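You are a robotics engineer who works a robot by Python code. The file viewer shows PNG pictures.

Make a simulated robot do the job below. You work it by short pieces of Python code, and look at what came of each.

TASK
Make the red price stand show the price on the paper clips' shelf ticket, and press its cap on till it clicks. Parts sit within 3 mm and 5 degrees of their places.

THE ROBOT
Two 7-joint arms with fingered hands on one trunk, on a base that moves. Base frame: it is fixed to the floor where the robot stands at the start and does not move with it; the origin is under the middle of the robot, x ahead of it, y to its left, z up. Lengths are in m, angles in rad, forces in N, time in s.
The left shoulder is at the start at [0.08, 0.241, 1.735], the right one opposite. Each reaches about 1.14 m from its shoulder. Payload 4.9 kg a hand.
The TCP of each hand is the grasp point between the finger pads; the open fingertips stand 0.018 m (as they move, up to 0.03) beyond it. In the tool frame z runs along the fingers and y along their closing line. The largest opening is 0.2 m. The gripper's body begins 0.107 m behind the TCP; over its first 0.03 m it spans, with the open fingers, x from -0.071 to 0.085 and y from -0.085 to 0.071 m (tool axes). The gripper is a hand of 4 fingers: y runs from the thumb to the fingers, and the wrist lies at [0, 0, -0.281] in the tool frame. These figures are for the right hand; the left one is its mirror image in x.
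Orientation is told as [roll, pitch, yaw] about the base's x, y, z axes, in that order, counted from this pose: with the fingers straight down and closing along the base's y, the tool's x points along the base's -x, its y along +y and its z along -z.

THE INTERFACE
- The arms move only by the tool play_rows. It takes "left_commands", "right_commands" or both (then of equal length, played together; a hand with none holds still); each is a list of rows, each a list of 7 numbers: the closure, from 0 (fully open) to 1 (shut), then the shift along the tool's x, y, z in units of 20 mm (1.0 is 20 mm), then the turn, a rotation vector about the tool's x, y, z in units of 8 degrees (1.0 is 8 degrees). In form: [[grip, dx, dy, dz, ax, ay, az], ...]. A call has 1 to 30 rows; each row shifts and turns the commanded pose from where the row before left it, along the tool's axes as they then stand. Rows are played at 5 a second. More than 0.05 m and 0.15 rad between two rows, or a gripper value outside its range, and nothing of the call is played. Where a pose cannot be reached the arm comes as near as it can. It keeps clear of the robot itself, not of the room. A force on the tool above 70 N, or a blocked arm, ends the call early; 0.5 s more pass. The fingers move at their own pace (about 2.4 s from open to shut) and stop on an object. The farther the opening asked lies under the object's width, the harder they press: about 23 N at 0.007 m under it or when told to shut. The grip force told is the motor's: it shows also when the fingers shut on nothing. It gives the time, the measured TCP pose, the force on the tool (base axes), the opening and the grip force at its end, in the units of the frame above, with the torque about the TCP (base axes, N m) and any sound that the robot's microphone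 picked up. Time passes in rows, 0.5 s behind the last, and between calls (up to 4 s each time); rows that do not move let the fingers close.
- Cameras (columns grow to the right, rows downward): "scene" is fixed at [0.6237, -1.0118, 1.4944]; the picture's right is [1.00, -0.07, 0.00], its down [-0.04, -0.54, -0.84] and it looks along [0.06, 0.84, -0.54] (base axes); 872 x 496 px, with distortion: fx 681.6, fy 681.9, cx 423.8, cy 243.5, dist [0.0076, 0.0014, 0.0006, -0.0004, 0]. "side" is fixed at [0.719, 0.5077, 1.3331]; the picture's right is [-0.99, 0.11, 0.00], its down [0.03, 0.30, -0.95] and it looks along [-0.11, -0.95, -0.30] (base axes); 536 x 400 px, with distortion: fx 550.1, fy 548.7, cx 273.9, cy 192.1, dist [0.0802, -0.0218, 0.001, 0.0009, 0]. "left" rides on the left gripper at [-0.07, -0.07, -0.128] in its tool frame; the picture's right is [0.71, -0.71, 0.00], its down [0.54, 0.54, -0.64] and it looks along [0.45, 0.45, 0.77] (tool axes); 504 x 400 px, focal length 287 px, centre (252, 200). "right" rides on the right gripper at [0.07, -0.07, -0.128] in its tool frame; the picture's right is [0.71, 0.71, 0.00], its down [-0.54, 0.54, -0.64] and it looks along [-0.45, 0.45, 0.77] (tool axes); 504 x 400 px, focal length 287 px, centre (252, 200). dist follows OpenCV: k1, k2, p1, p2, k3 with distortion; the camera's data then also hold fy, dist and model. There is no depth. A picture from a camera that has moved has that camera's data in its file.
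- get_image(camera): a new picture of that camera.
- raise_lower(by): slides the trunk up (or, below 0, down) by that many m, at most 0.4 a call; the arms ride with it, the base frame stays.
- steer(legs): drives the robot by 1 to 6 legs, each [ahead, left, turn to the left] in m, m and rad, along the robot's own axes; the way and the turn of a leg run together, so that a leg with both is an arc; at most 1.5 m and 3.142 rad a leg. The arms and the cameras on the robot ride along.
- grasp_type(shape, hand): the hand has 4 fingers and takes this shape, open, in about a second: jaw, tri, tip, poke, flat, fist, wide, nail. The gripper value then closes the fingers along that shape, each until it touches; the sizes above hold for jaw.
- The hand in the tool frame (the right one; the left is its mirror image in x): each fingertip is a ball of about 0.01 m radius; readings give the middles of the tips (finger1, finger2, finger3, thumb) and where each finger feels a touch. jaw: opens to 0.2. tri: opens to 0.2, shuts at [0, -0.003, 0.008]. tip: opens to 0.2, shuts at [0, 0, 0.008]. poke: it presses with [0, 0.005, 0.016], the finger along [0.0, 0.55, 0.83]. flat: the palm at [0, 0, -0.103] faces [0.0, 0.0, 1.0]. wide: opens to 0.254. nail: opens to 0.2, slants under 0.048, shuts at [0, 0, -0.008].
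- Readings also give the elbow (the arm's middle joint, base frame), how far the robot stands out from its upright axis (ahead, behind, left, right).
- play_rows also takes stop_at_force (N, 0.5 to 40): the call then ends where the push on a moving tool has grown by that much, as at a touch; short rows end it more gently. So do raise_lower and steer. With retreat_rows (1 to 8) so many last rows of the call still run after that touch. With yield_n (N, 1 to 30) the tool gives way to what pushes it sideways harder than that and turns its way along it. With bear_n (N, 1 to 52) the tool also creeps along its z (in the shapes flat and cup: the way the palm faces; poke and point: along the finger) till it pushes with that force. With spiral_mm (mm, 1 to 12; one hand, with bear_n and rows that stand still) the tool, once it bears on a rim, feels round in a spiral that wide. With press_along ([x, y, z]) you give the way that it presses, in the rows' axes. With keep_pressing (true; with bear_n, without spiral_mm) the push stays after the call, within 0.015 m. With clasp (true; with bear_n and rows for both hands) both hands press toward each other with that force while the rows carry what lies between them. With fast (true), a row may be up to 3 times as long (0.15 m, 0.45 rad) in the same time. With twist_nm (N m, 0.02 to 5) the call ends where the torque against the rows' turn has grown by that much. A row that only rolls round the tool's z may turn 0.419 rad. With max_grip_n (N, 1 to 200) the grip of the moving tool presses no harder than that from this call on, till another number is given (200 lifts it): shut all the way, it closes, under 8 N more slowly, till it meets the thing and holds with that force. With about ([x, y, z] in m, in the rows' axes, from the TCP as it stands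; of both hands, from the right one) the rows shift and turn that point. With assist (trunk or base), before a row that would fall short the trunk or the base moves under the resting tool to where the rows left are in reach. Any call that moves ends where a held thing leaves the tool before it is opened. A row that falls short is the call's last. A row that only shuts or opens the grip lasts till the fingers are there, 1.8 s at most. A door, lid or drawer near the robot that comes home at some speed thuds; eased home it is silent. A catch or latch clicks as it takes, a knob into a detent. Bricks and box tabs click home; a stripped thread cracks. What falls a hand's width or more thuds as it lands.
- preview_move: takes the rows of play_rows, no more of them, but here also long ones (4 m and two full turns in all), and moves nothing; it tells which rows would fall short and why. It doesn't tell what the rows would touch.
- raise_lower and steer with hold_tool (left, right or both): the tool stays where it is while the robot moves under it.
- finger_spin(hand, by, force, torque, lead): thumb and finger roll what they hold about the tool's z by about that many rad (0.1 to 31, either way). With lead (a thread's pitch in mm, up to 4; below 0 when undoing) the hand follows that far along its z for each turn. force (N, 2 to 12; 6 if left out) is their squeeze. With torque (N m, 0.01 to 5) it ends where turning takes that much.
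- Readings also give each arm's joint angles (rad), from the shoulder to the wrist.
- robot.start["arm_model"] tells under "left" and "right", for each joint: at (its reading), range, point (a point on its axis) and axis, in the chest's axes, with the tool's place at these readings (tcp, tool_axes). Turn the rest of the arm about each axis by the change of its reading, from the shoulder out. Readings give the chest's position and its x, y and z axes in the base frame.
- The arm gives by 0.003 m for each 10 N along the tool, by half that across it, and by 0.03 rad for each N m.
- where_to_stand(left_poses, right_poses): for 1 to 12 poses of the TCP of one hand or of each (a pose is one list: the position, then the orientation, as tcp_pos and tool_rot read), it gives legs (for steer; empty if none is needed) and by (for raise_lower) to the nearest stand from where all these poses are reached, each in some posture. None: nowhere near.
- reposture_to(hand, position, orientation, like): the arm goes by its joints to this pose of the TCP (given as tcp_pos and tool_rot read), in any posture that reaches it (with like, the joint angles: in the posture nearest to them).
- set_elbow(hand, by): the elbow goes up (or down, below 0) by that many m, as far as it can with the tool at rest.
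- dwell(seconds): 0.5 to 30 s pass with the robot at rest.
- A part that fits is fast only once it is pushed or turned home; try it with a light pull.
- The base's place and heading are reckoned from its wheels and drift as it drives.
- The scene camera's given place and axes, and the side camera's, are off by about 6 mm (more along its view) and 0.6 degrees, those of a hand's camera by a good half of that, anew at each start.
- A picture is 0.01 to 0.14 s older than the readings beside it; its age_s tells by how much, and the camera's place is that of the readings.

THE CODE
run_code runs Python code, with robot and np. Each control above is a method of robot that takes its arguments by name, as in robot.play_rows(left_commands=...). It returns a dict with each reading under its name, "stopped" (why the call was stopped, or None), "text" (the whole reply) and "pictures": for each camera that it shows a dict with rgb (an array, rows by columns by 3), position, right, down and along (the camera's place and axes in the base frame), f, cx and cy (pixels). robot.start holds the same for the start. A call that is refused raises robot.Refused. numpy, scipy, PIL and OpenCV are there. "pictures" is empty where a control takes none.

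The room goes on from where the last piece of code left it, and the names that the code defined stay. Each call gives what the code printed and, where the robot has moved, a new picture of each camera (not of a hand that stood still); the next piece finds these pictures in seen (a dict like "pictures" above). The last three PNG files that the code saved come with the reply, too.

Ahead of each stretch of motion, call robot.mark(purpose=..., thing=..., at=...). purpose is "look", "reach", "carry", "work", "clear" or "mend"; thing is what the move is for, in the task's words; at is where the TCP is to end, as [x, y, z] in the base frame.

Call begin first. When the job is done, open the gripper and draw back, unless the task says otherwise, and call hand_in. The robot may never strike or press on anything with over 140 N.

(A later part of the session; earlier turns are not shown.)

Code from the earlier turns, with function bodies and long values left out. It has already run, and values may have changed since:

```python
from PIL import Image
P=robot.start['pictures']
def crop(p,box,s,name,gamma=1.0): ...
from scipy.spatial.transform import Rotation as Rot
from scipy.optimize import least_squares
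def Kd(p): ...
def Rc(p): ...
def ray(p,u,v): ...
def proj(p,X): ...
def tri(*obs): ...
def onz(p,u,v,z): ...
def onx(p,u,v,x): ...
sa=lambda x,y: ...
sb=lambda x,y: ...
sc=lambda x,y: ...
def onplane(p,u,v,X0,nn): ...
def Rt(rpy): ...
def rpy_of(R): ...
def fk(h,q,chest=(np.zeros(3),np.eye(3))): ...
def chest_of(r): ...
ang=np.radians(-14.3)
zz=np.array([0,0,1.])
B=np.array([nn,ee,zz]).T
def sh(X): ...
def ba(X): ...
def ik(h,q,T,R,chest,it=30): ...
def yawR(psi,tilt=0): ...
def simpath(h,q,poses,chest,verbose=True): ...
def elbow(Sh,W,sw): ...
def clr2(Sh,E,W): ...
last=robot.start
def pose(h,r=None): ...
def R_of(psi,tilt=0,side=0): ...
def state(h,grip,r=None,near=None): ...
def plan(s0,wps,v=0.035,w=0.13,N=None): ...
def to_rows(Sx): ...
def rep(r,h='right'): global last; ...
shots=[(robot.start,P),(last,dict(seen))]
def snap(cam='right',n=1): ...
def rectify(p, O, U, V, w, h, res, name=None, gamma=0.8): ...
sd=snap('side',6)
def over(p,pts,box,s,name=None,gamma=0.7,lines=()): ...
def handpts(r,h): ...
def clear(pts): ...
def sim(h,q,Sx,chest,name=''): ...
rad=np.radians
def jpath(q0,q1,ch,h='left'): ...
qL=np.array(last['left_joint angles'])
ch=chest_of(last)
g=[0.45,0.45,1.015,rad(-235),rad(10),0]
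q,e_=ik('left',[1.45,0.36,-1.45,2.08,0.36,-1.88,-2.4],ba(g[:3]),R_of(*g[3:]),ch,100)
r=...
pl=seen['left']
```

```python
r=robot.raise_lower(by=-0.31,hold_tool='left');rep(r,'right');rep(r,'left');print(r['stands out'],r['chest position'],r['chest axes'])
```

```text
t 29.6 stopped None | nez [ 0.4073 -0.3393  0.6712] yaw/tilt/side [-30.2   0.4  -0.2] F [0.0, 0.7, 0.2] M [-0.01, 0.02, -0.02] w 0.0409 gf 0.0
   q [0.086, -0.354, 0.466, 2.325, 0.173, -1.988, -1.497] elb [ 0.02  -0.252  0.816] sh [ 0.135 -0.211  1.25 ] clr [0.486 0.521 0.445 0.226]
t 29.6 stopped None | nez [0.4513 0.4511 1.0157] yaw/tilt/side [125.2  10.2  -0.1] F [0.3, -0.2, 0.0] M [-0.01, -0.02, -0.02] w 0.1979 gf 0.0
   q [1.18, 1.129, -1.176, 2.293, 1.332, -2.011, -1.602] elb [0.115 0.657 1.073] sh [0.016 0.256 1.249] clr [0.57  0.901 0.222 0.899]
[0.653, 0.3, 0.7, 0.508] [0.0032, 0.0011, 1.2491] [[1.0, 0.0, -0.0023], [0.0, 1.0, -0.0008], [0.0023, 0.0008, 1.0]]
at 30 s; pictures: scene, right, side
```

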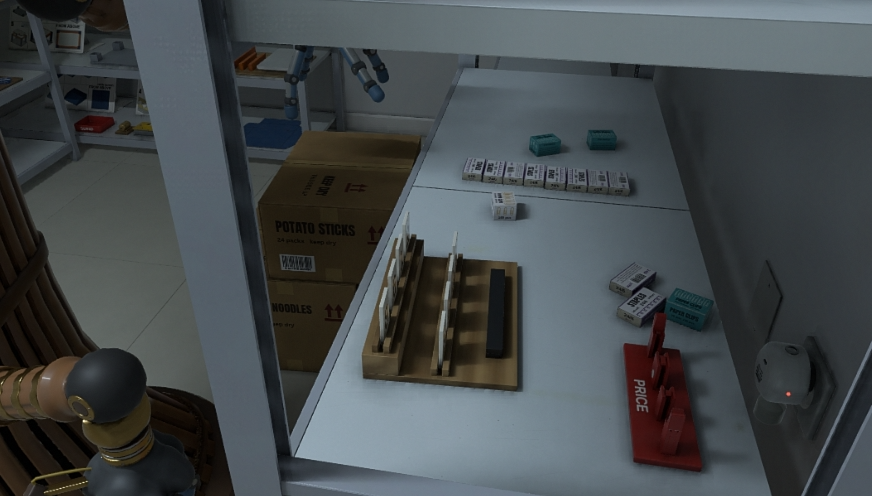

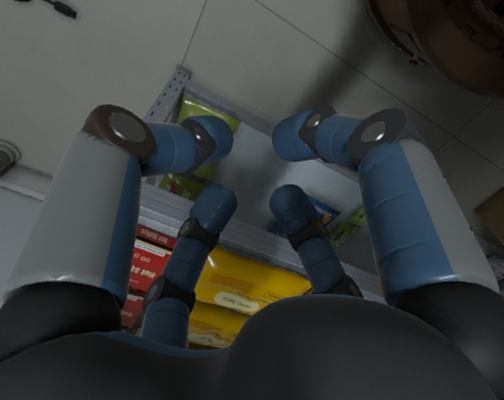

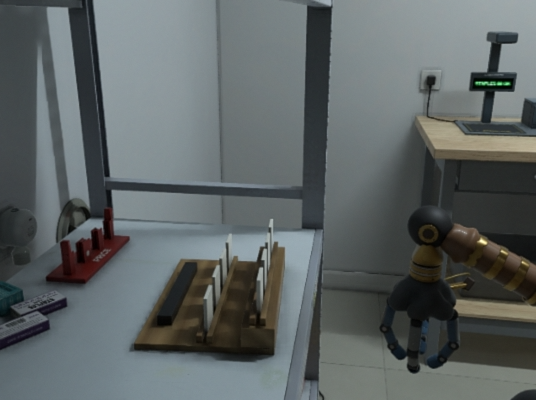

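```python
th=rad(-17);d=ba([0.245,-0.22,0])[:2]
Vm=lambda t:np.array([[np.sin(t),-(1-np.cos(t))],[1-np.cos(t),np.sin(t)]])/t
v=np.linalg.solve(Vm(th),d);print(v)
ptsL=handpts(last,'left');ptsR=handpts(last,'right')
for s in np.linspace(0.4,1,7):
    Rz=Rot.from_euler('z',th*s).as_matrix();t=np.r_[Vm(th*s)@v*s,0]
    a=sh(ptsL@Rz.T+t);b=sh(pose('right')[0]@Rz.T+t)
    print(round(s,1),'tips',a[4:8].round(2).tolist(),'wrist',a[8].round(2),'R',b.round(2),'base',sh(t).round(2))
print(robot.preview_move(left_commands=[[0,0,0,0.7,0,0,0]])['text'])
```

```text
[ 0.2223 -0.2445]
0.4 tips [[0.51, 0.42, 1.0], [0.53, 0.24, 0.99], [0.7, 0.21, 1.04], [0.69, 0.39, 1.01]] wrist [0.56 0.32 1.29] R [ 0.47 -0.46  0.67] base [ 0.11 -0.08  0.  ]
0.5 tips [[0.55, 0.39, 1.0], [0.57, 0.21, 0.99], [0.74, 0.17, 1.04], [0.73, 0.35, 1.01]] wrist [0.59 0.29 1.29] R [ 0.48 -0.5   0.67] base [ 0.13 -0.1   0.  ]
0.6 tips [[0.59, 0.35, 1.0], [0.6, 0.17, 0.99], [0.77, 0.13, 1.04], [0.77, 0.31, 1.01]] wrist [0.63 0.25 1.29] R [ 0.5  -0.53  0.67] base [ 0.15 -0.12  0.  ]
0.7 tips [[0.63, 0.32, 1.0], [0.63, 0.13, 0.99], [0.8, 0.09, 1.04], [0.8, 0.27, 1.01]] wrist [0.66 0.21 1.29] R [ 0.51 -0.56  0.67] base [ 0.18 -0.15  0.  ]
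0.8 tips [[0.66, 0.28, 1.0], [0.66, 0.1, 0.99], [0.83, 0.05, 1.04], [0.84, 0.22, 1.01]] wrist [0.7  0.17 1.29] R [ 0.52 -0.6   0.67] base [ 0.2  -0.17  0.  ]
0.9 tips [[0.7, 0.24, 1.0], [0.69, 0.06, 0.99], [0.86, 0.0, 1.04], [0.87, 0.18, 1.01]] wrist [0.73 0.13 1.29] R [ 0.53 -0.63  0.67] base [ 0.22 -0.19  0.  ]
1.0 tips [[0.73, 0.2, 1.0], [0.72, 0.02, 0.99], [0.88, -0.04, 1.04], [0.9, 0.14, 1.01]] wrist [0.76 0.09 1.29] R [ 0.54 -0.66  0.67] base [ 0.24 -0.22  0.  ]
every row is in reach
left fingertips at the last pose, as now bent (base frame): [[0.465, 0.444, 0.995], [0.462, 0.261, 0.981], [0.628, 0.208, 1.031], [0.639, 0.387, 1.006]]
at 30 s; pictures: scene, side
```

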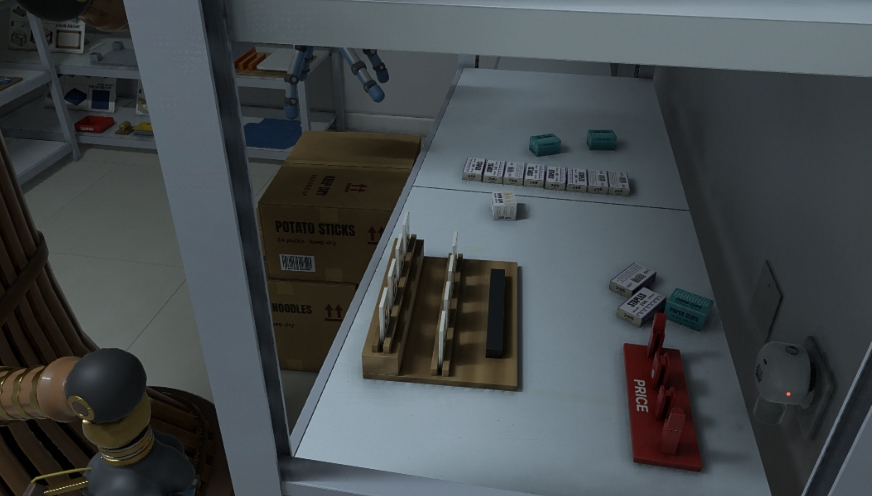

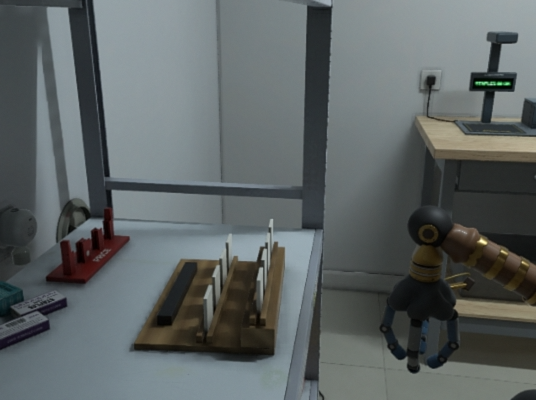

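```python
s0=state('left',0,near=rad(-235))
rows,Sx=plan(s0,[[0.45,0.45,1.002,rad(-263),rad(6),0,0.45]])
r=robot.play_rows(left_commands=rows);rep(r,'left');print(r['left_fingertips'])
T,R=pose('left');wz=(T+R@[0,0,-.281])[2];print('wrist z',wz)
if r['stopped'] is None and wz<1.285:
    r=robot.steer(legs=[[float(v[0]),float(v[1]),float(th)]]);rep(r,'right');rep(r,'left');print(r['robot x, y, heading'])
```

```text
t 31.9 stopped None | nez [0.4493 0.4489 1.0013] yaw/tilt/side [96.9  6.2 -0.1] F [-0.1, -0.3, -0.8] M [0.0, 0.03, -0.03] w 0.1078 gf 0.1
   q [1.241, 1.412, -1.395, 2.257, 1.484, -1.728, -2.037] elb [0.094 0.692 1.185] sh [0.016 0.256 1.249] clr [0.544 0.901 0.208 0.893]
    left joints allow a turn about the tool's z of : [0.873, -5.061]
[[-0.1417, -0.0002, -0.0103], [0.0006, 0.0621, 0.0088], [0.1463, 0.0001, -0.0136], [-0.0001, -0.0644, 0.0083]]
wrist z 1.2806612027796882
t 34.7 stopped None | nez [ 0.5308 -0.6611  0.6691] yaw/tilt/side [-47.6   0.4  -0.3] F [-1.0, 0.1, 0.3] M [0.04, -0.01, -0.01] w 0.0409 gf 0.1
   q [0.086, -0.356, 0.466, 2.323, 0.173, -1.986, -1.497] elb [ 0.186 -0.462  0.817] sh [ 0.308 -0.459  1.249] clr [0.319 0.304 0.441 0.189]
t 34.7 stopped None | nez [0.8039 0.0777 1.0015] yaw/tilt/side [79.4  5.5 -1.6] F [0.3, -0.4, -0.1] M [-0.01, 0.0, 0.0] w 0.1095 gf 0.0
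   q [1.236, 1.415, -1.396, 2.253, 1.487, -1.733, -2.033] elb [0.541 0.412 1.188] sh [0.334 0.022 1.248] clr [0.176 0.523 0.087 0.518]
[0.1808, -0.2715, -0.303]
at 35 s; pictures: scene, right, left, side
```

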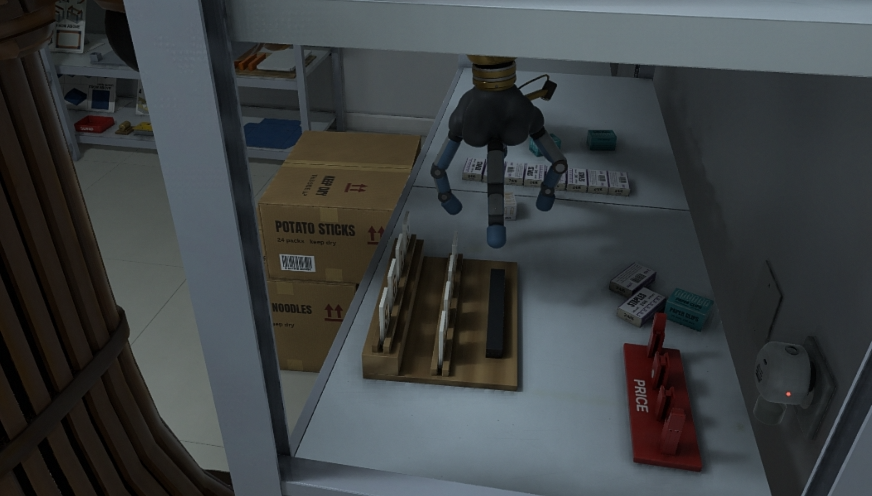

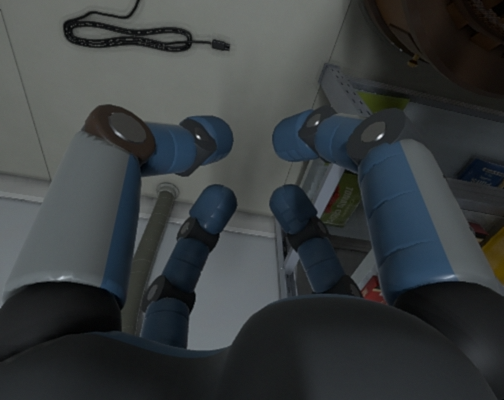

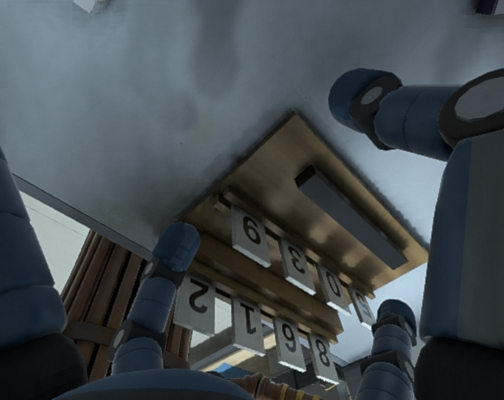

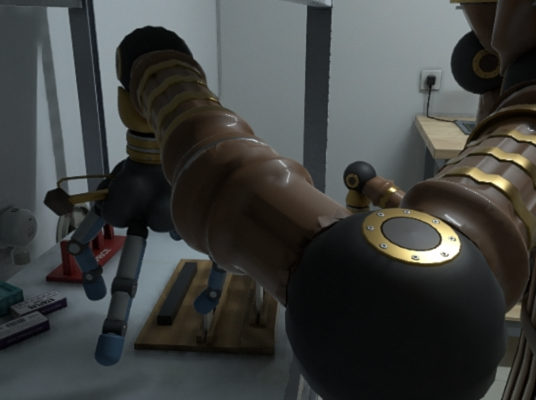

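```python
shots.append((last,dict(seen)))
pv=snap('left',8);sv=snap('scene',6);rv_=last
crop(pv,(150,90,450,400),4,'a.png',0.6)
ab=rad(-10.8);nb=np.array([np.cos(ab),np.sin(ab),0]);eb=np.array([-np.sin(ab),np.cos(ab),0])
a=rectify(pv,ba([0.672,0,1.02])-eb*0.26,eb,-zz,0.32,0.1,0.00025,None,0.6)
b=rectify(pv,ba([0.745,0,0.99])-eb*0.26,eb,-zz,0.32,0.1,0.00025,None,0.6)
Image.fromarray(np.vstack([a,b])).save('b.png')
over(sv,handpts(last,'left'),(350,40,600,400),3.5,'c.png');
```

```text
at 35 s; pictures: a.png, b.png, c.png
```

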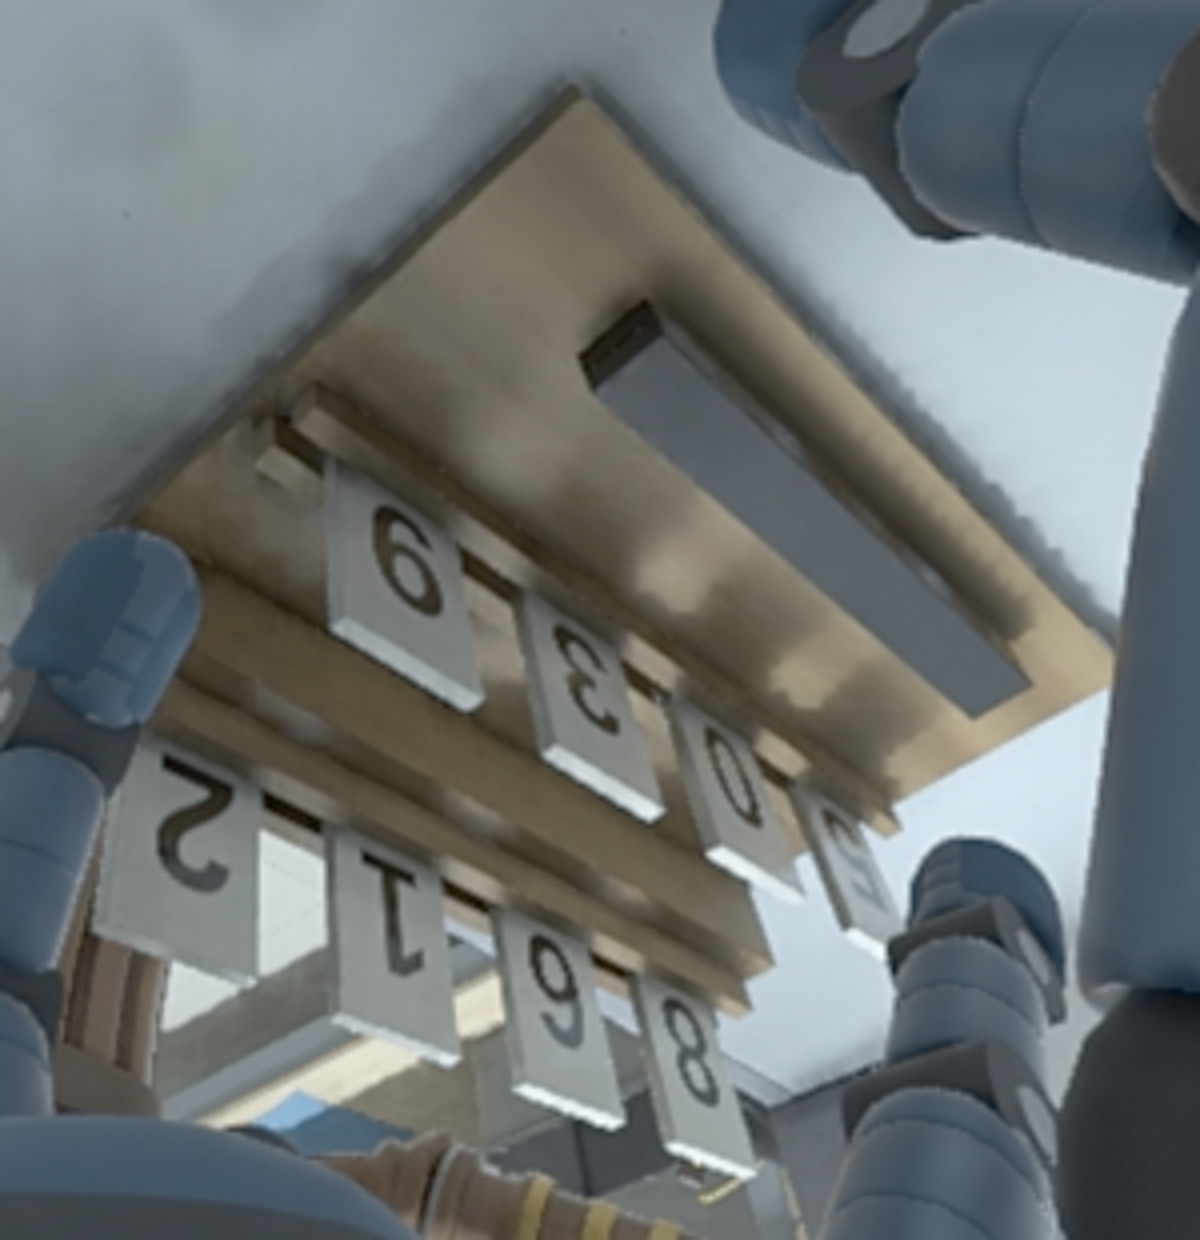

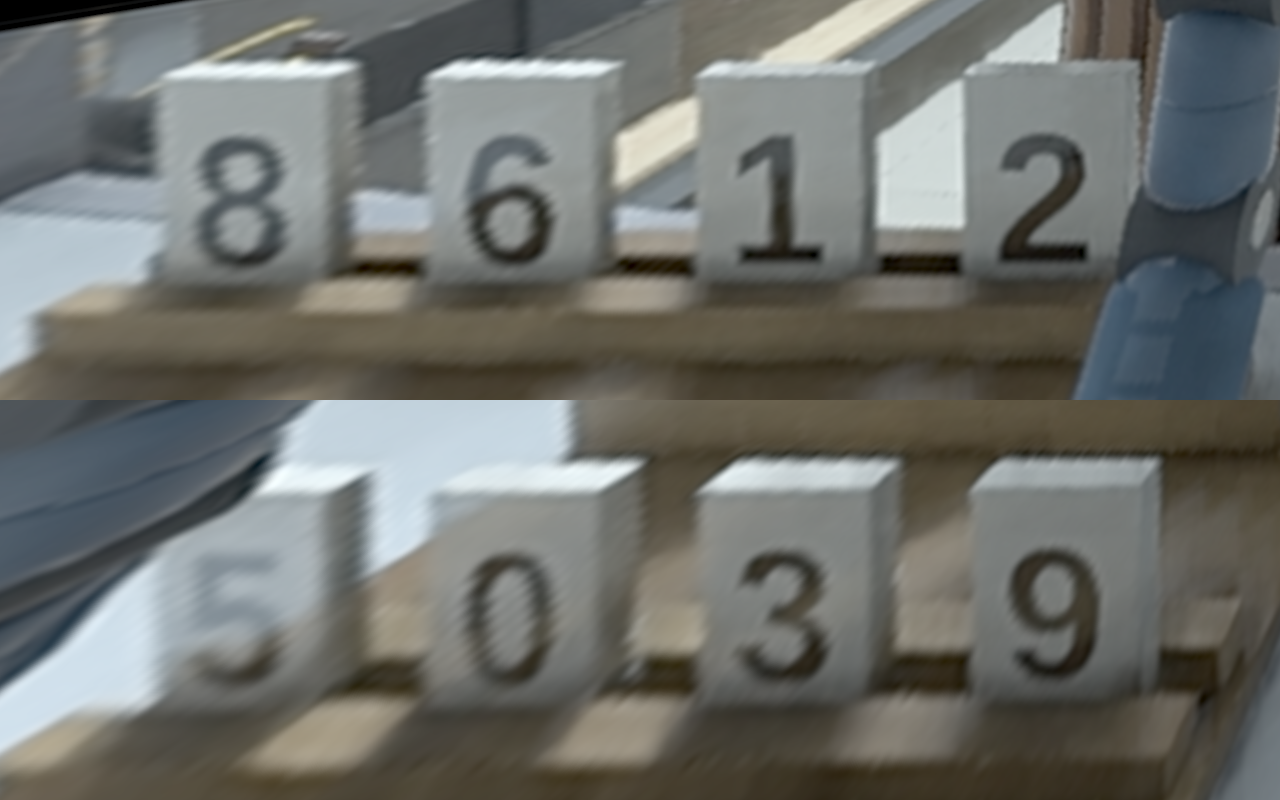

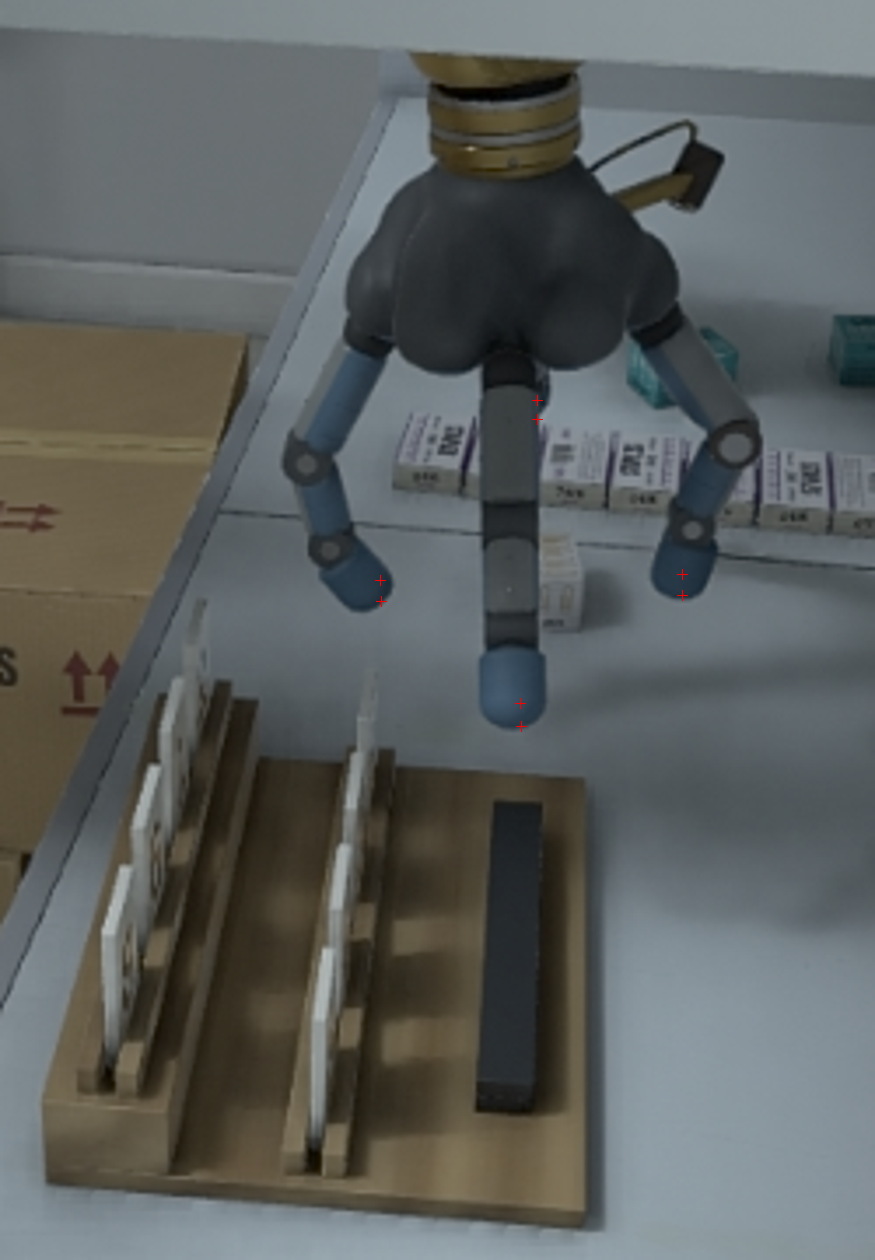

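```python
def ball(p,X,r):
    d=X-p['position'];D_=np.linalg.norm(d);d=d/D_;a=np.cross(d,[0.3,0.2,1]);a/=np.linalg.norm(a);b=np.cross(d,a)
    t=np.linspace(0,2*np.pi,40)[:,None];return X-d*r*r/D_+r*np.sqrt(1-(r/D_)**2)*(np.cos(t)*a+np.sin(t)*b)
def tipsw(r,h='left'):
    T,R=pose(h,r);return T+np.array(r[h+'_fingertips'])@R.T
r1,p1=shots[1][0],shots[1][1]['left']
over(p1,tipsw(r1),(170,100,340,260),7,'a.png',0.6,lines=[ball(p1,X,.01) for X in tipsw(r1)])
over(pv,tipsw(rv_),(130,50,440,360),4,'b.png',0.6,lines=[ball(pv,X,.01) for X in tipsw(rv_)])
T,R=pose('left',rv_);print(R.T@(pv['position']-T),Rc(pv)@R)
print(r1['left_fingertips'])
```

```text
[-0.069  -0.0686 -0.1284] [[ 0.7059 -0.7084  0.0026]
 [ 0.5436  0.5393 -0.6432]
 [ 0.4542  0.4554  0.7657]]
[[-0.0281, -0.0006, 0.0077], [-0.0006, 0.0286, 0.0081], [0.0288, 0.0006, 0.0077], [0.0003, -0.0283, 0.0079]]
at 35 s; pictures: a.png, b.png
```

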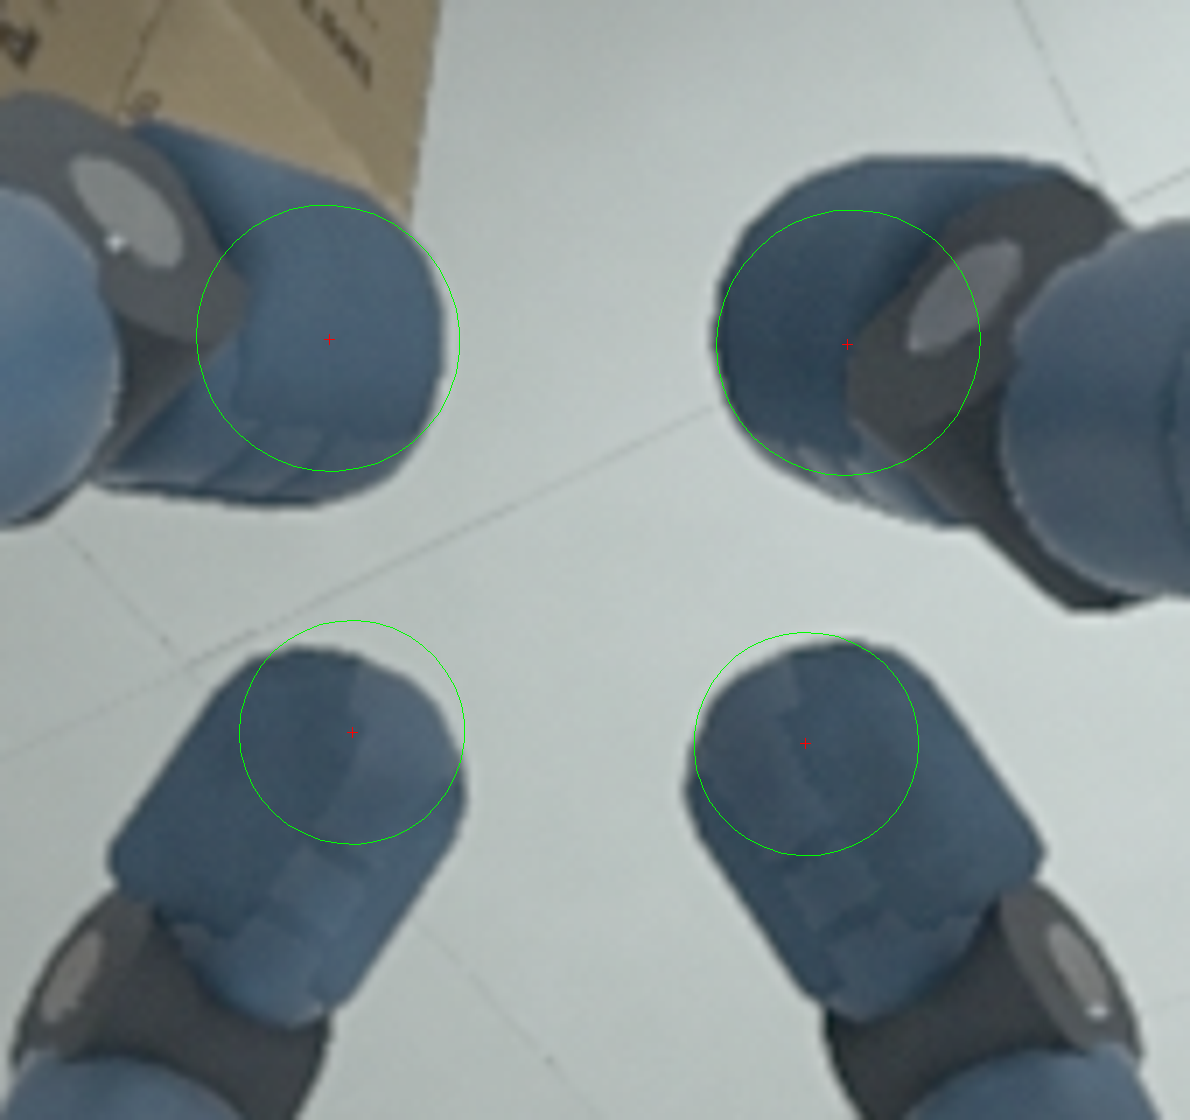

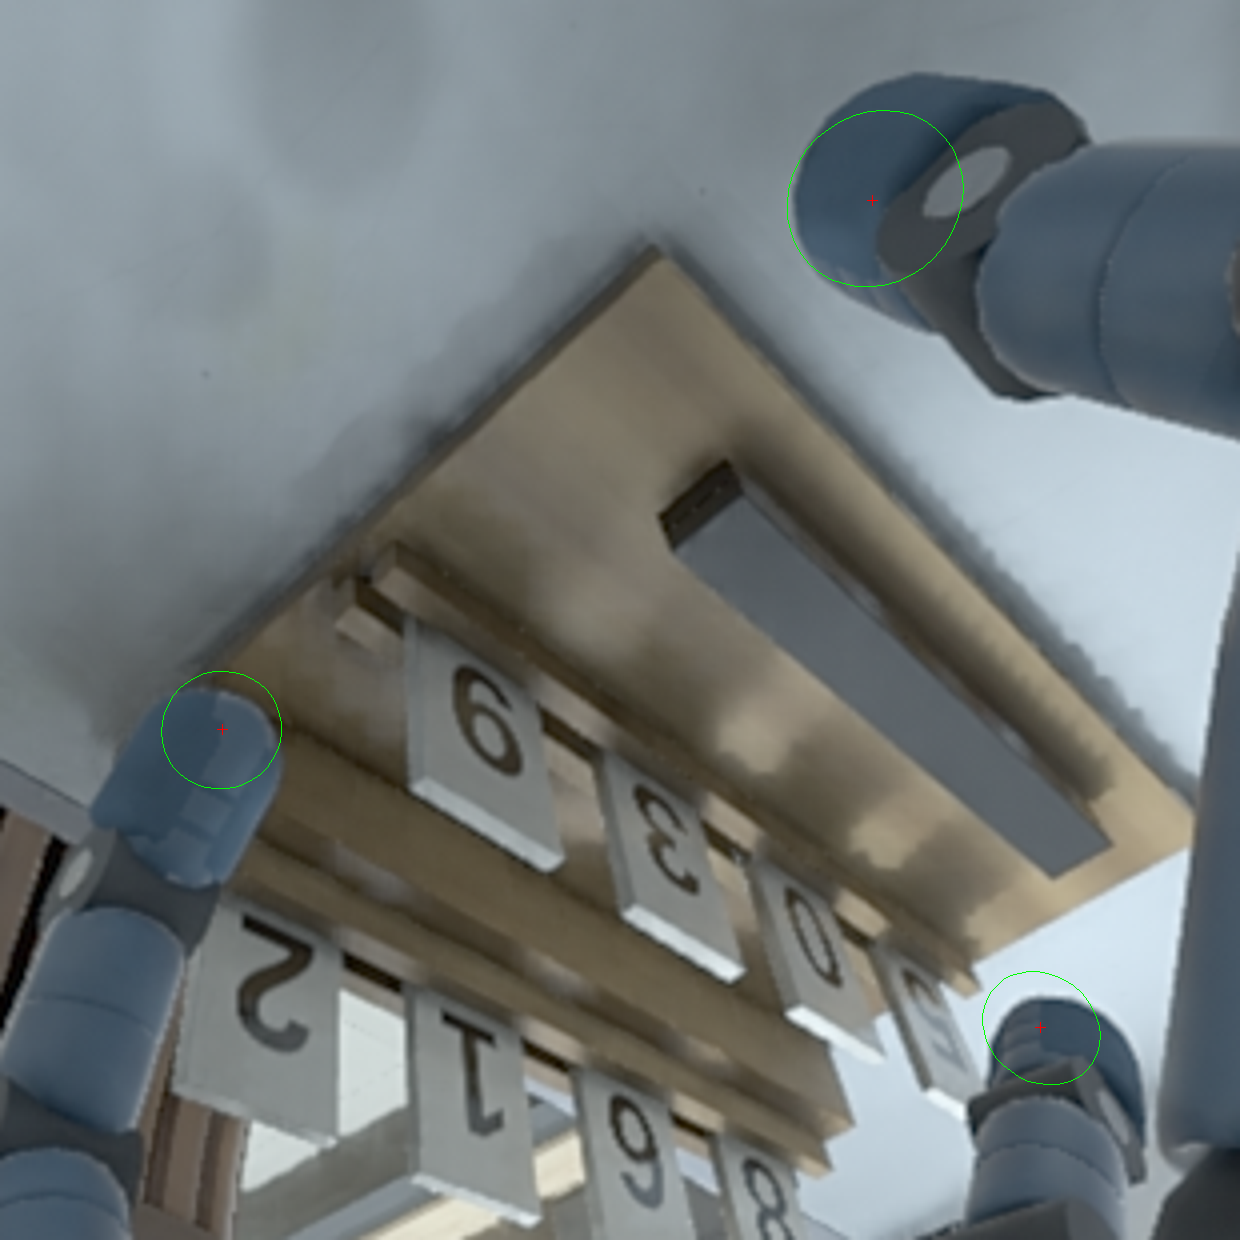

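```python
for r_,ps in shots:
    if 'left' in ps:
        T,R=pose('left',r_);p=ps['left'];Tq=fk('left',r_['left_joint angles'],chest_of(r_))[0];print(R.T@(p['position']-T),(Tq-T).round(4))
s_start=P['scene'];
crop(sv,(610,300,720,480),7,'a.png',0.5)
crop(sd,(40,200,140,290),12,'b.png',0.55)
crop(shots[1][1]['right'],(150,300,230,355),14,'c.png',0.6)
```

```text
[-0.07   -0.0692 -0.1294] [-0.0034  0.0018  0.0006]
[-0.0694 -0.0693 -0.1278] [-0.0018  0.0012 -0.001 ]
[-0.0689 -0.0683 -0.1284] [-0.0044  0.0012  0.001 ]
[-0.0692 -0.0702 -0.1282] [-0.0016  0.0006  0.0005]
[-0.0704 -0.0692 -0.1293] [-0.0049  0.0005  0.0005]
[-0.069  -0.0686 -0.1284] [-0.0032  0.0029  0.0002]
at 35 s; pictures: a.png, b.png, c.png
```

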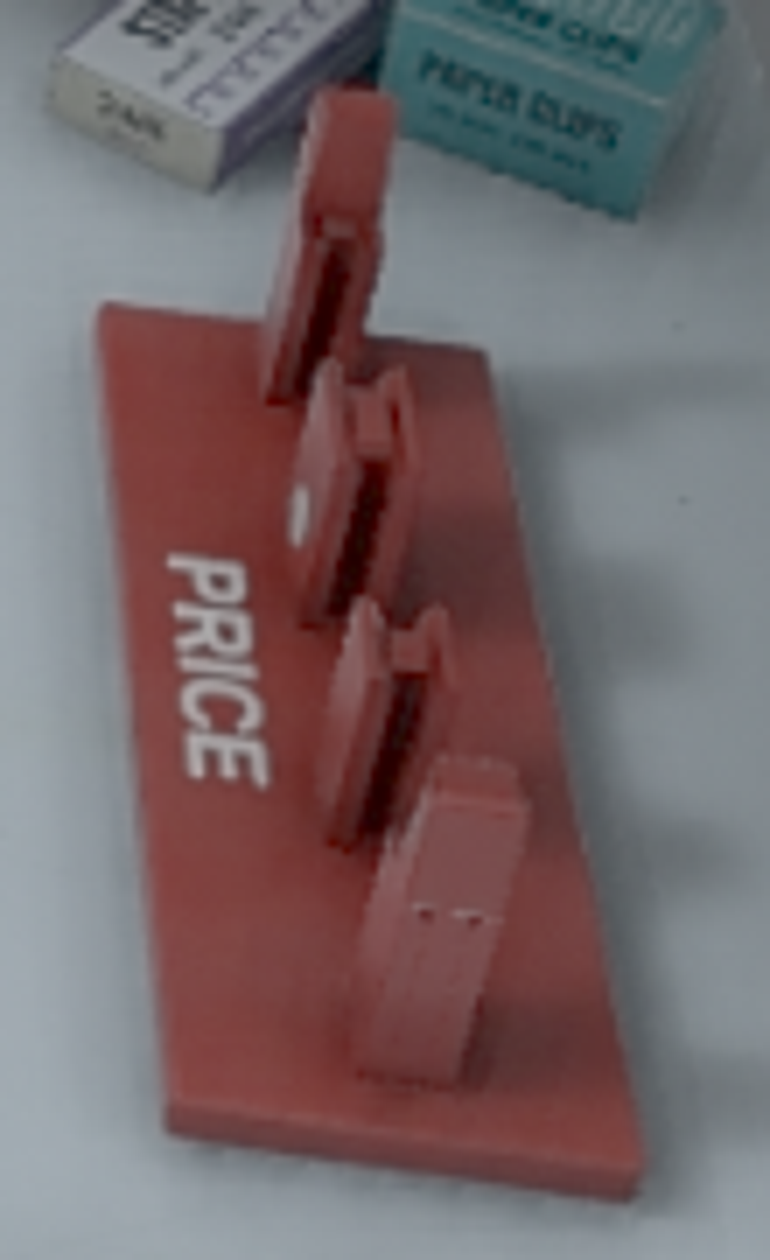

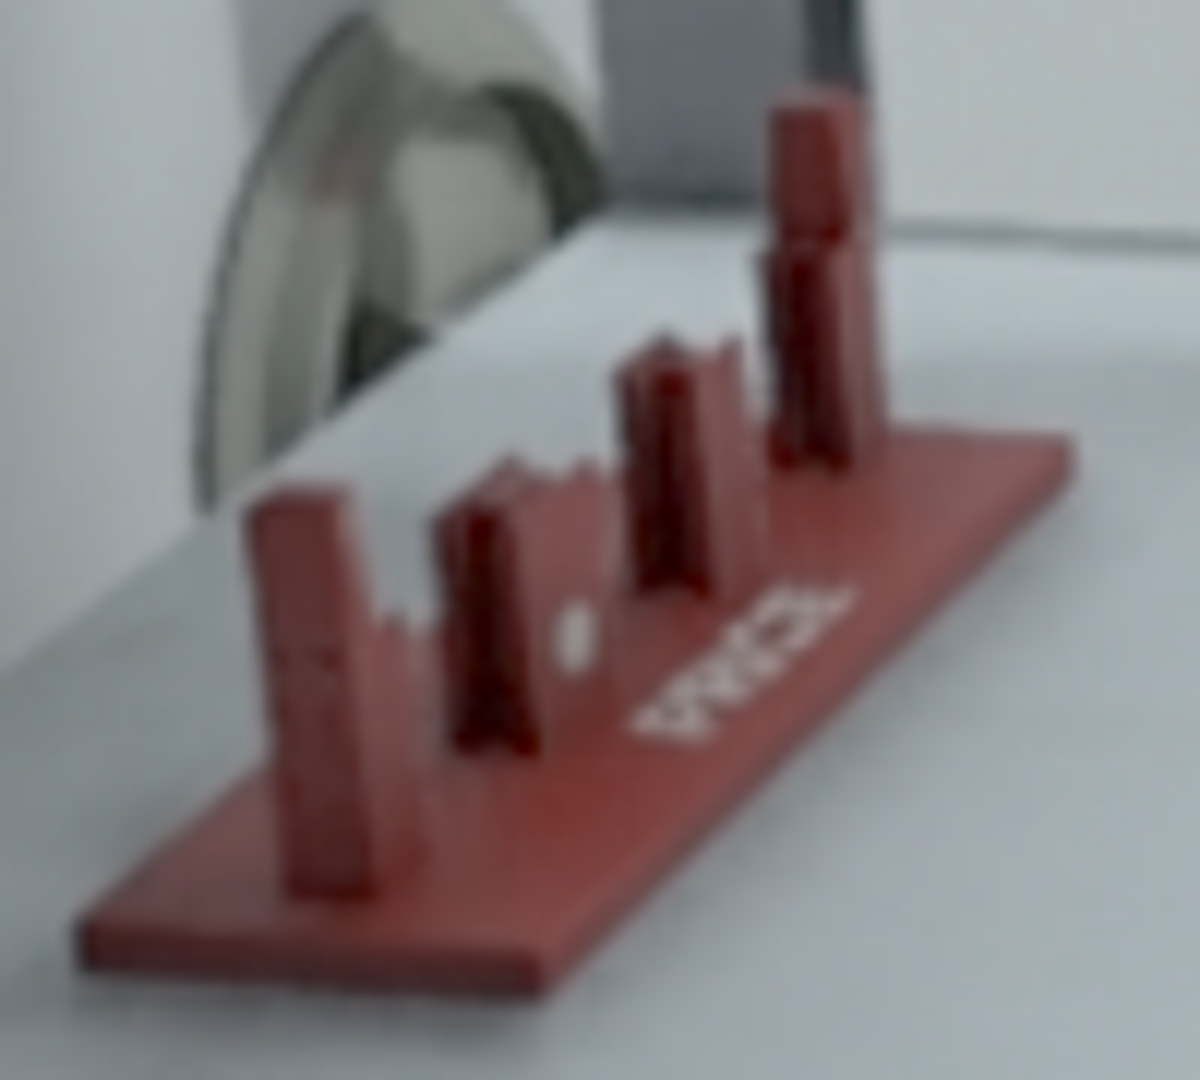

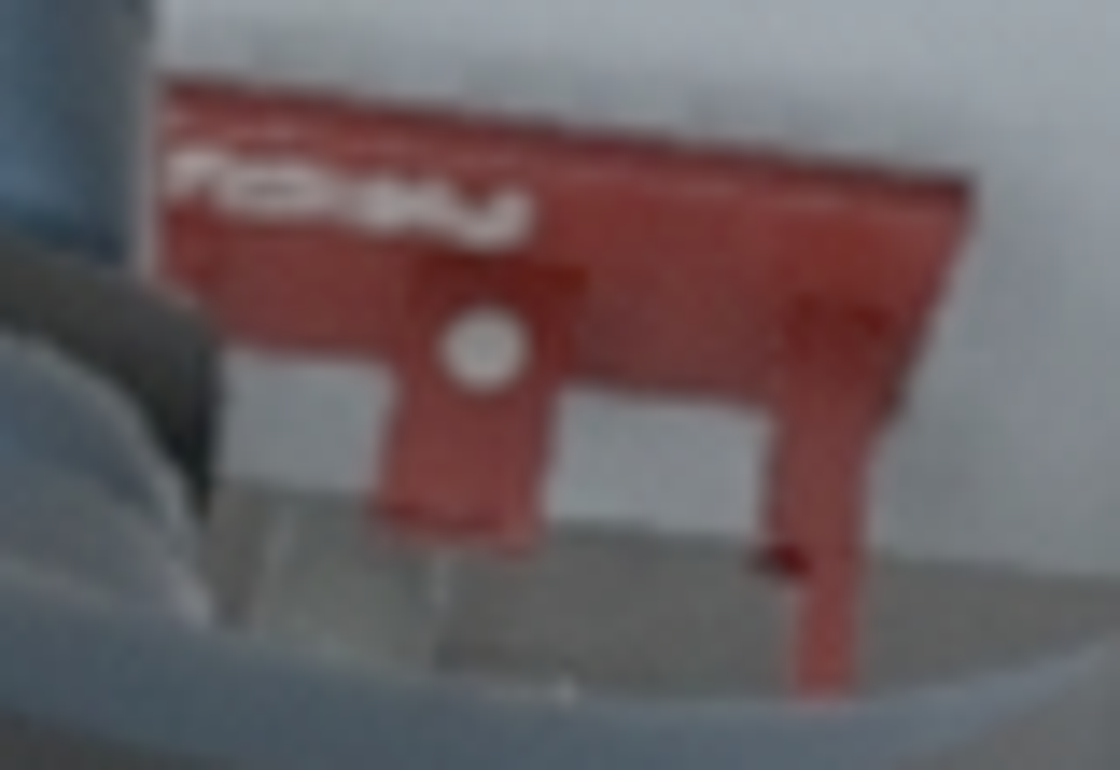

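```python
from scipy.ndimage import map_coordinates, gaussian_filter
# parameters: name -> [value, prior mean, prior sigma]
PR={}
def addp(k,v,s): PR[k]=[v,v,s]
for k,v,s in [('zs',0.90,.01),('rn',0.840,.02),('re',0.05,.02),('ra',rad(3.5),.05),('rW',.186,.02),('rL',.267,.02),('rt',.006,.003),
  ('sW',.045,.01),('sH',.03,.01),('tw',.04,.003),('tt',.005,.001),('th',.06,.01),('uA',-.166,.01),('uB',-.094,.01),('v0',-.033,.01),('pitch',.067,.003),
  ('cn',.82,.02),('ce',-.088,.02),('ca',rad(3.8),.05),('cL',.178,.02),('cW',.018,.005),('cH',.014,.005),
  ('pn',1.022,.02),('pe',-.209,.02),('pa',0,.05),('pL',.187,.02),('pW',.069,.01),('pt',.006,.003),('ev',.082,.005),('eL',.008,.003),('eW',.013,.003),('eH',.062,.01),
  ('d1',.027,.004),('d2',-.029,.004),('dL1',.026,.005),('dL2',.02,.005),('dH',.033,.005),('dW',.013,.003)]: addp(k,v,s)
TILES=['2','1','6','8','9','3','0','5']
for t in TILES: addp('du'+t,0,.0005);addp('dv'+t,0,.0007)
def addcam(k,sp,sr):
    for i in range(3): addp(f'{k}_t{i}',0,sp);addp(f'{k}_r{i}',0,sr)
addcam('scene',.007,rad(.6));addcam('side',.007,rad(.6));addcam('mount',.002,rad(.3));addcam('mountR',.002,rad(.3))
for k,s in [('ox',.006),('oy',.006),('oa',rad(.5))]: addp(k,0,s)
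val=lambda:{k:v[0] for k,v in PR.items()}
def Rz(a): return np.array([[np.cos(a),-np.sin(a),0],[np.sin(a),np.cos(a),0],[0,0,1]])
def frame(n_,e_,z_,a): return ba([n_,e_,z_]),B@Rz(a)
def bx(F,lo,hi):
    lo,hi=np.array(lo,float),np.array(hi,float);return F[0]+F[1]@((lo+hi)/2),F[1],np.abs(hi-lo)/2
def model(p):
    M={};F=frame(p['rn'],p['re'],p['zs'],p['ra']);t=p['rt']
    M['board']=bx(F,[-p['rW'],-p['rL'],0],[0,0,t])
    M['step']=bx(F,[-p['rW'],-p['rL'],t],[-p['rW']+p['sW'],0,t+p['sH']])
    for i,k in enumerate(TILES):
        u=(p['uA'] if i<4 else p['uB'])+p['du'+k];v=p['v0']-p['pitch']*(i%4)+p['dv'+k];z=t+(p['sH'] if i<4 else 0)
        M['t'+k]=bx(F,[u-p['tt']/2,v-p['tw']/2,z+.012],[u+p['tt']/2,v+p['tw']/2,z+p['th']])
    F=frame(p['cn'],p['ce'],p['zs']+t,p['ca']);M['cap']=bx(F,[-p['cW']/2,-p['cL']/2,0],[p['cW']/2,p['cL']/2,p['cH']])
    F=frame(p['pn'],p['pe'],p['zs'],p['pa']);t=p['pt']
    M['base']=bx(F,[-p['pW']/2,-p['pL']/2,0],[p['pW']/2,p['pL']/2,t])
    for k,s in [('postL',1),('postR',-1)]: M[k]=bx(F,[-p['eW']/2,s*p['ev']-p['eL']/2,t],[p['eW']/2,s*p['ev']+p['eL']/2,t+p['eH']])
    for k in '12': M['div'+k]=bx(F,[-p['dW']/2,p['d'+k]-p['dL'+k]/2,t],[p['dW']/2,p['d'+k]+p['dL'+k]/2,t+p['dH']])
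    return M
def cam(vw,p):
    q=vw['pic'];R=Rc(q);c=np.array(q['position'],float)
    for k in vw['corr']:
        c=c+R.T@np.array([p[f'{k}_t{i}'] for i in range(3)]);R=Rot.from_rotvec([p[f'{k}_r{i}'] for i in range(3)]).as_matrix()@R
    if vw.get('old'):
        Q=Rz(p['oa']);o=np.array([.8,-.3,0]);c=Q@(c-o)+o+[p['ox'],p['oy'],0];R=R@Q.T
    d=dict(q);d.update(position=c,right=R[0],down=R[1],along=R[2]);return d
def cor(b,s): return b[0]+b[1]@(b[2]*np.array(s))
VW={}
VW['scene']=dict(pic=sv,corr=['scene'],old=True,pts=[],edges=[])
VW['side']=dict(pic=sd,corr=['side'],old=True,pts=[],edges=[])
addcam('s1',.0005,rad(.1));VW['v1']=dict(pic=pv,corr=['mount','s1'],pts=[],edges=[])
def addpts(k,org,s,L):
    for b,sg,x,y in L: VW[k]['pts'].append((b,sg,org[0]+x/s-.5,org[1]+y/s-.5))
addpts('v1',(150,90),4,[('board',(1,1,1),580,97),('cap',(1,1,1),665,332),('cap',(-1,1,1),593,392),('cap',(1,1,-1),648,298),('cap',(-1,1,-1),578,357),('cap',(1,-1,1),1033,684),('cap',(-1,-1,1),974,718),
 ('t9',(1,1,1),350,615),('t9',(-1,1,1),331,632),('t9',(1,-1,1),485,697),('t9',(-1,-1,1),468,713),('t3',(1,1,1),556,742),('t3',(1,-1,1),666,810),('t0',(1,1,1),722,843),('t0',(1,-1,1),805,896),
 ('t2',(1,-1,1),259,978),('t1',(1,1,1),340,1012),('t1',(1,-1,1),461,1057),('t6',(1,1,1),524,1084),('t6',(1,-1,1),626,1122),('t8',(1,1,1),675,1143),('t8',(1,-1,1),757,1173),('step',(1,-1,1),775,965)])
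addpts('scene',(350,40),3.5,[('board',(1,1,1),585,778),('board',(1,-1,1),584,1208),('board',(1,-1,-1),583,1222),('board',(-1,-1,-1),48,1182),('step',(-1,-1,1),46,1102),('step',(1,-1,1),170,1108),('step',(1,1,1),258,701),
 ('cap',(-1,1,1),494,801),('cap',(1,1,1),542,803),('cap',(-1,-1,1),477,1080),('cap',(1,-1,1),534,1083),('cap',(-1,-1,-1),476,1108),('cap',(1,-1,-1),532,1112),
 ('t8',(0,1,1),126,867),('t8',(0,-1,1),110,930),('t6',(0,1,1),155,766),('t1',(0,1,1),179,678),('t2',(0,1,1),200,599),('t5',(0,1,1),330,948),('t0',(0,1,1),345,845),('t3',(0,1,1),358,753),('t9',(0,1,1),371,669)])
addpts('scene',(610,300),7,[('base',(-1,1,1),100,303),('base',(1,1,1),488,350),('base',(-1,-1,1),168,1100),('base',(1,-1,1),645,1163),('base',(-1,-1,-1),166,1134),('base',(1,-1,-1),636,1200),('postL',(-1,1,1),318,88),('postL',(1,1,1),395,94),('postR',(-1,-1,1),435,795),('postR',(1,-1,1),528,805),('postR',(1,-1,-1),455,1088)])
addpts('side',(40,200),12,[('base',(1,1,1),75,925),('base',(1,1,-1),80,972),('base',(-1,1,1),540,955),('base',(-1,1,-1),545,998),('base',(-1,-1,1),1073,437),('postL',(1,1,1),245,505),('postL',(-1,1,1),335,510),('postL',(1,1,-1),288,893),('postL',(-1,1,-1),372,900),('postR',(1,1,1),768,103),('postR',(-1,-1,1),862,92)])
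addpts('side',(0,180),4,[('board',(1,1,1),538,657),('board',(1,-1,1),727,318),('step',(-1,-1,1),1138,270),('step',(-1,1,1),1097,598),('board',(-1,1,-1),1095,698),('cap',(0,1,1),658,546),('cap',(0,-1,1),764,331),('t2',(0,1,1),1034,400),('t9',(0,1,1),821,473)])
EXTRA=[]
def resid(p):
    M=model(p);out=[]
    for k,vw in VW.items():
        c=cam(vw,p)
        if vw['pts']:
            X=np.array([cor(M[b],s) for b,s,_,_ in vw['pts']]);out.append(((proj(c,X)-np.array([x[2:] for x in vw['pts']]))/0.6).ravel())
        if len(vw['edges']):
            E=vw['edges'];X=np.zeros((len(E['b']),3))
            for b in set(E['b']):
                m=E['b']==b;X[m]=M[b][0]+(E['s'][m]*M[b][2])@M[b][1].T
            out.append(((proj(c,X)-E['uv'])*E['n']).sum(1)/0.6)
    for f in EXTRA: out.append(np.atleast_1d(f(p,M)).ravel())
    return np.concatenate(out)
def solve(keys=None):
    keys=keys or list(PR);p0=val();mu=np.array([PR[k][1] for k in keys]);sg=np.array([PR[k][2] for k in keys])
    def f(x):
        p=dict(p0);p.update(zip(keys,mu+x*sg));r=resid(p);r=np.sign(r)*np.sqrt(2*(np.sqrt(1+r*r)-1));return np.r_[r,x]
    s=least_squares(f,(np.array([PR[k][0] for k in keys])-mu)/sg,max_nfev=15)
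    C=np.linalg.inv(s.jac.T@s.jac)
    for k,x,c_,m,g in zip(keys,s.x,np.sqrt(np.diag(C)),mu,sg): PR[k][0]=m+x*g;SD[k]=c_*g
    r=resid(val());print('rms',np.sqrt((r**2).mean())*0.6,'n',len(r))
SD={}
# fingertips seen by the hand camera fix its offset across the view (about 1 px)
Tn,Rn=pose('left',rv_)
def tcp_prior(p,M):
    c=cam(dict(pic=pv,corr=['mount']),p);X=Tn+Rn@[0,0,.008];return (proj(c,X)-proj(pv,X)-[0.3,0.5])[0]/1.2
EXTRA.append(tcp_prior)
solve()
def show(keys): print(', '.join(f'{k} {PR[k][0]*1000:.1f}±{SD.get(k,0)*1000:.1f}' for k in keys))
show([k for k in PR if k[:2] not in('du','dv')])
```

```text
rms 0.3623412430228058 n 154
zs 908.4±2.4, rn 838.9±1.2, re 56.3±1.4, ra 64.3±5.2, rW 187.1±1.2, rL 267.8±1.8, rt 7.0±0.6, sW 43.4±0.8, sH 30.1±0.4, tw 39.4±0.5, tt 5.4±0.5, th 60.3±0.6, uA -165.6±1.1, uB -93.8±0.7, v0 -39.1±0.8, pitch 63.4±0.5, cn 818.8±1.4, ce -79.8±1.9, ca 65.6±5.3, cL 176.0±1.3, cW 20.2±0.4, cH 15.3±0.5, pn 1022.1±2.0, pe -205.5±2.9, pa -6.1±5.8, pL 186.9±1.4, pW 68.4±0.7, pt 8.2±0.6, ev 81.7±1.1, eL 6.3±1.9, eW 13.1±0.5, eH 61.1±0.7, d1 27.0±4.0, d2 -29.0±4.0, dL1 26.0±5.0, dL2 20.0±5.0, dH 33.0±5.0, dW 13.0±3.0, scene_t0 2.2±5.3, scene_r0 -2.7±3.3, scene_t1 -3.7±3.8, scene_r1 -1.8±4.3, scene_t2 -2.2±6.1, scene_r2 -7.1±3.7, side_t0 1.9±5.2, side_r0 7.1±3.0, side_t1 -3.2±3.2, side_r1 -3.0±4.6, side_t2 -1.5±5.6, side_r2 5.4±3.2, mount_t0 0.1±0.9, mount_r0 1.0±3.5, mount_t1 -0.5±0.8, mount_r1 1.4±4.1, mount_t2 0.9±1.9, mount_r2 1.2±4.3, mountR_t0 0.0±2.0, mountR_r0 0.0±5.2, mountR_t1 0.0±2.0, mountR_r1 -0.0±5.2, mountR_t2 0.0±2.0, mountR_r2 0.0±5.2, ox 0.3±4.1, oy 0.5±4.0, oa 0.1±5.9, s1_t0 0.0±0.5, s1_r0 0.1±1.7, s1_t1 -0.0±0.5, s1_r1 0.2±1.7, s1_t2 0.1±0.5, s1_r2 0.1±1.7
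at 35 s; pictures: none, as the robot has not moved
```

```python
def wrist(r,h): T,R=pose(h,r);return T+R@[0,0,-.281]
W2=wrist(shots[2][0],'right')
EXTRA.append(lambda p,M:(proj(cam(VW['side'],p),W2)[0]-[300+388/4-.5,60+203/4-.5])/0.7)
tw_=tipsw(rv_);midv=(tw_[1]+tw_[3])/2+[-.001,0,.003]
EXTRA.append(lambda p,M:(proj(cam(dict(pic=sv,corr=['scene']),p),midv)[0]-[350+522/3.5-.5,40+574.5/3.5-.5])/1.0)
solve();show(['zs','rn','re','ra','pn','pe','pa','ox','oy'])
M=model(val());top=lambda k:sh(cor(M[k],(0,0,1)))
for k in ['t2','t8','t0','cap','postL','postR']: print(k,top(k))
pk=ang+PR['ra'][0]+rad(90)-2*np.pi;print(np.degrees(pk))
X=top('t2');s0=state('left',0.45,near=pk)
g=[X[0],X[1],X[2]+0.013,pk,0,0,0.85]
rows,Sx=plan(s0,[[0.78,0.078,g[2]-0.002,pk,rad(4),0,0.55],[0.69,0.066,g[2],pk,0,0,0.8],[X[0]-0.002,0.04,g[2],pk,0,0,0.83],g],v=0.02)
print(len(rows));sim('left',last['left_joint angles'],Sx,chest_of(last))
print(Sx[:,[0,1,2,6]].round(3))
print(robot.preview_move(left_commands=rows)['text'])
```

```text
rms 0.3632609805534398 n 158
zs 906.2±1.7, rn 838.5±1.0, re 55.5±1.2, ra 64.7±4.6, pn 1021.6±1.9, pe -205.8±2.1, pa -5.1±5.3, ox 1.8±1.9, oy 2.5±3.2
t2 [0.676  0.006  1.0036]
t8 [ 0.6882 -0.1836  1.0036]
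t0 [ 0.7557 -0.1155  0.9735]
cap [ 0.8185 -0.0804  0.9285]
postL [ 1.0221 -0.1243  0.9754]
postR [ 1.0212 -0.2873  0.9754]
-280.5905201237803
12
        [ 1.14  1.46 -1.37  2.51  1.67 -1.78 -1.65] err 0.000 elb [0.58 0.4  1.21] min clr [0.143 0.523 0.06  0.426]
[[0.804 0.078 1.002 0.45 ]
 [0.8   0.078 1.004 0.468]
 [0.788 0.078 1.012 0.519]
 [0.771 0.078 1.015 0.58 ]
 [0.752 0.077 1.016 0.64 ]
 [0.732 0.075 1.016 0.698]
 [0.712 0.072 1.016 0.748]
 [0.696 0.068 1.017 0.787]
 [0.683 0.06  1.017 0.812]
 [0.674 0.042 1.017 0.828]
 [0.674 0.025 1.017 0.841]
 [0.675 0.011 1.017 0.848]
 [0.676 0.006 1.017 0.85 ]]
every row is in reach
left fingertips at the last pose, as now bent (base frame): [[0.683, -0.018, 1.031], [0.593, -0.15, 1.01], [0.63, -0.305, 1.031], [0.721, -0.173, 1.009]]
at 35 s; pictures: scene, side
```

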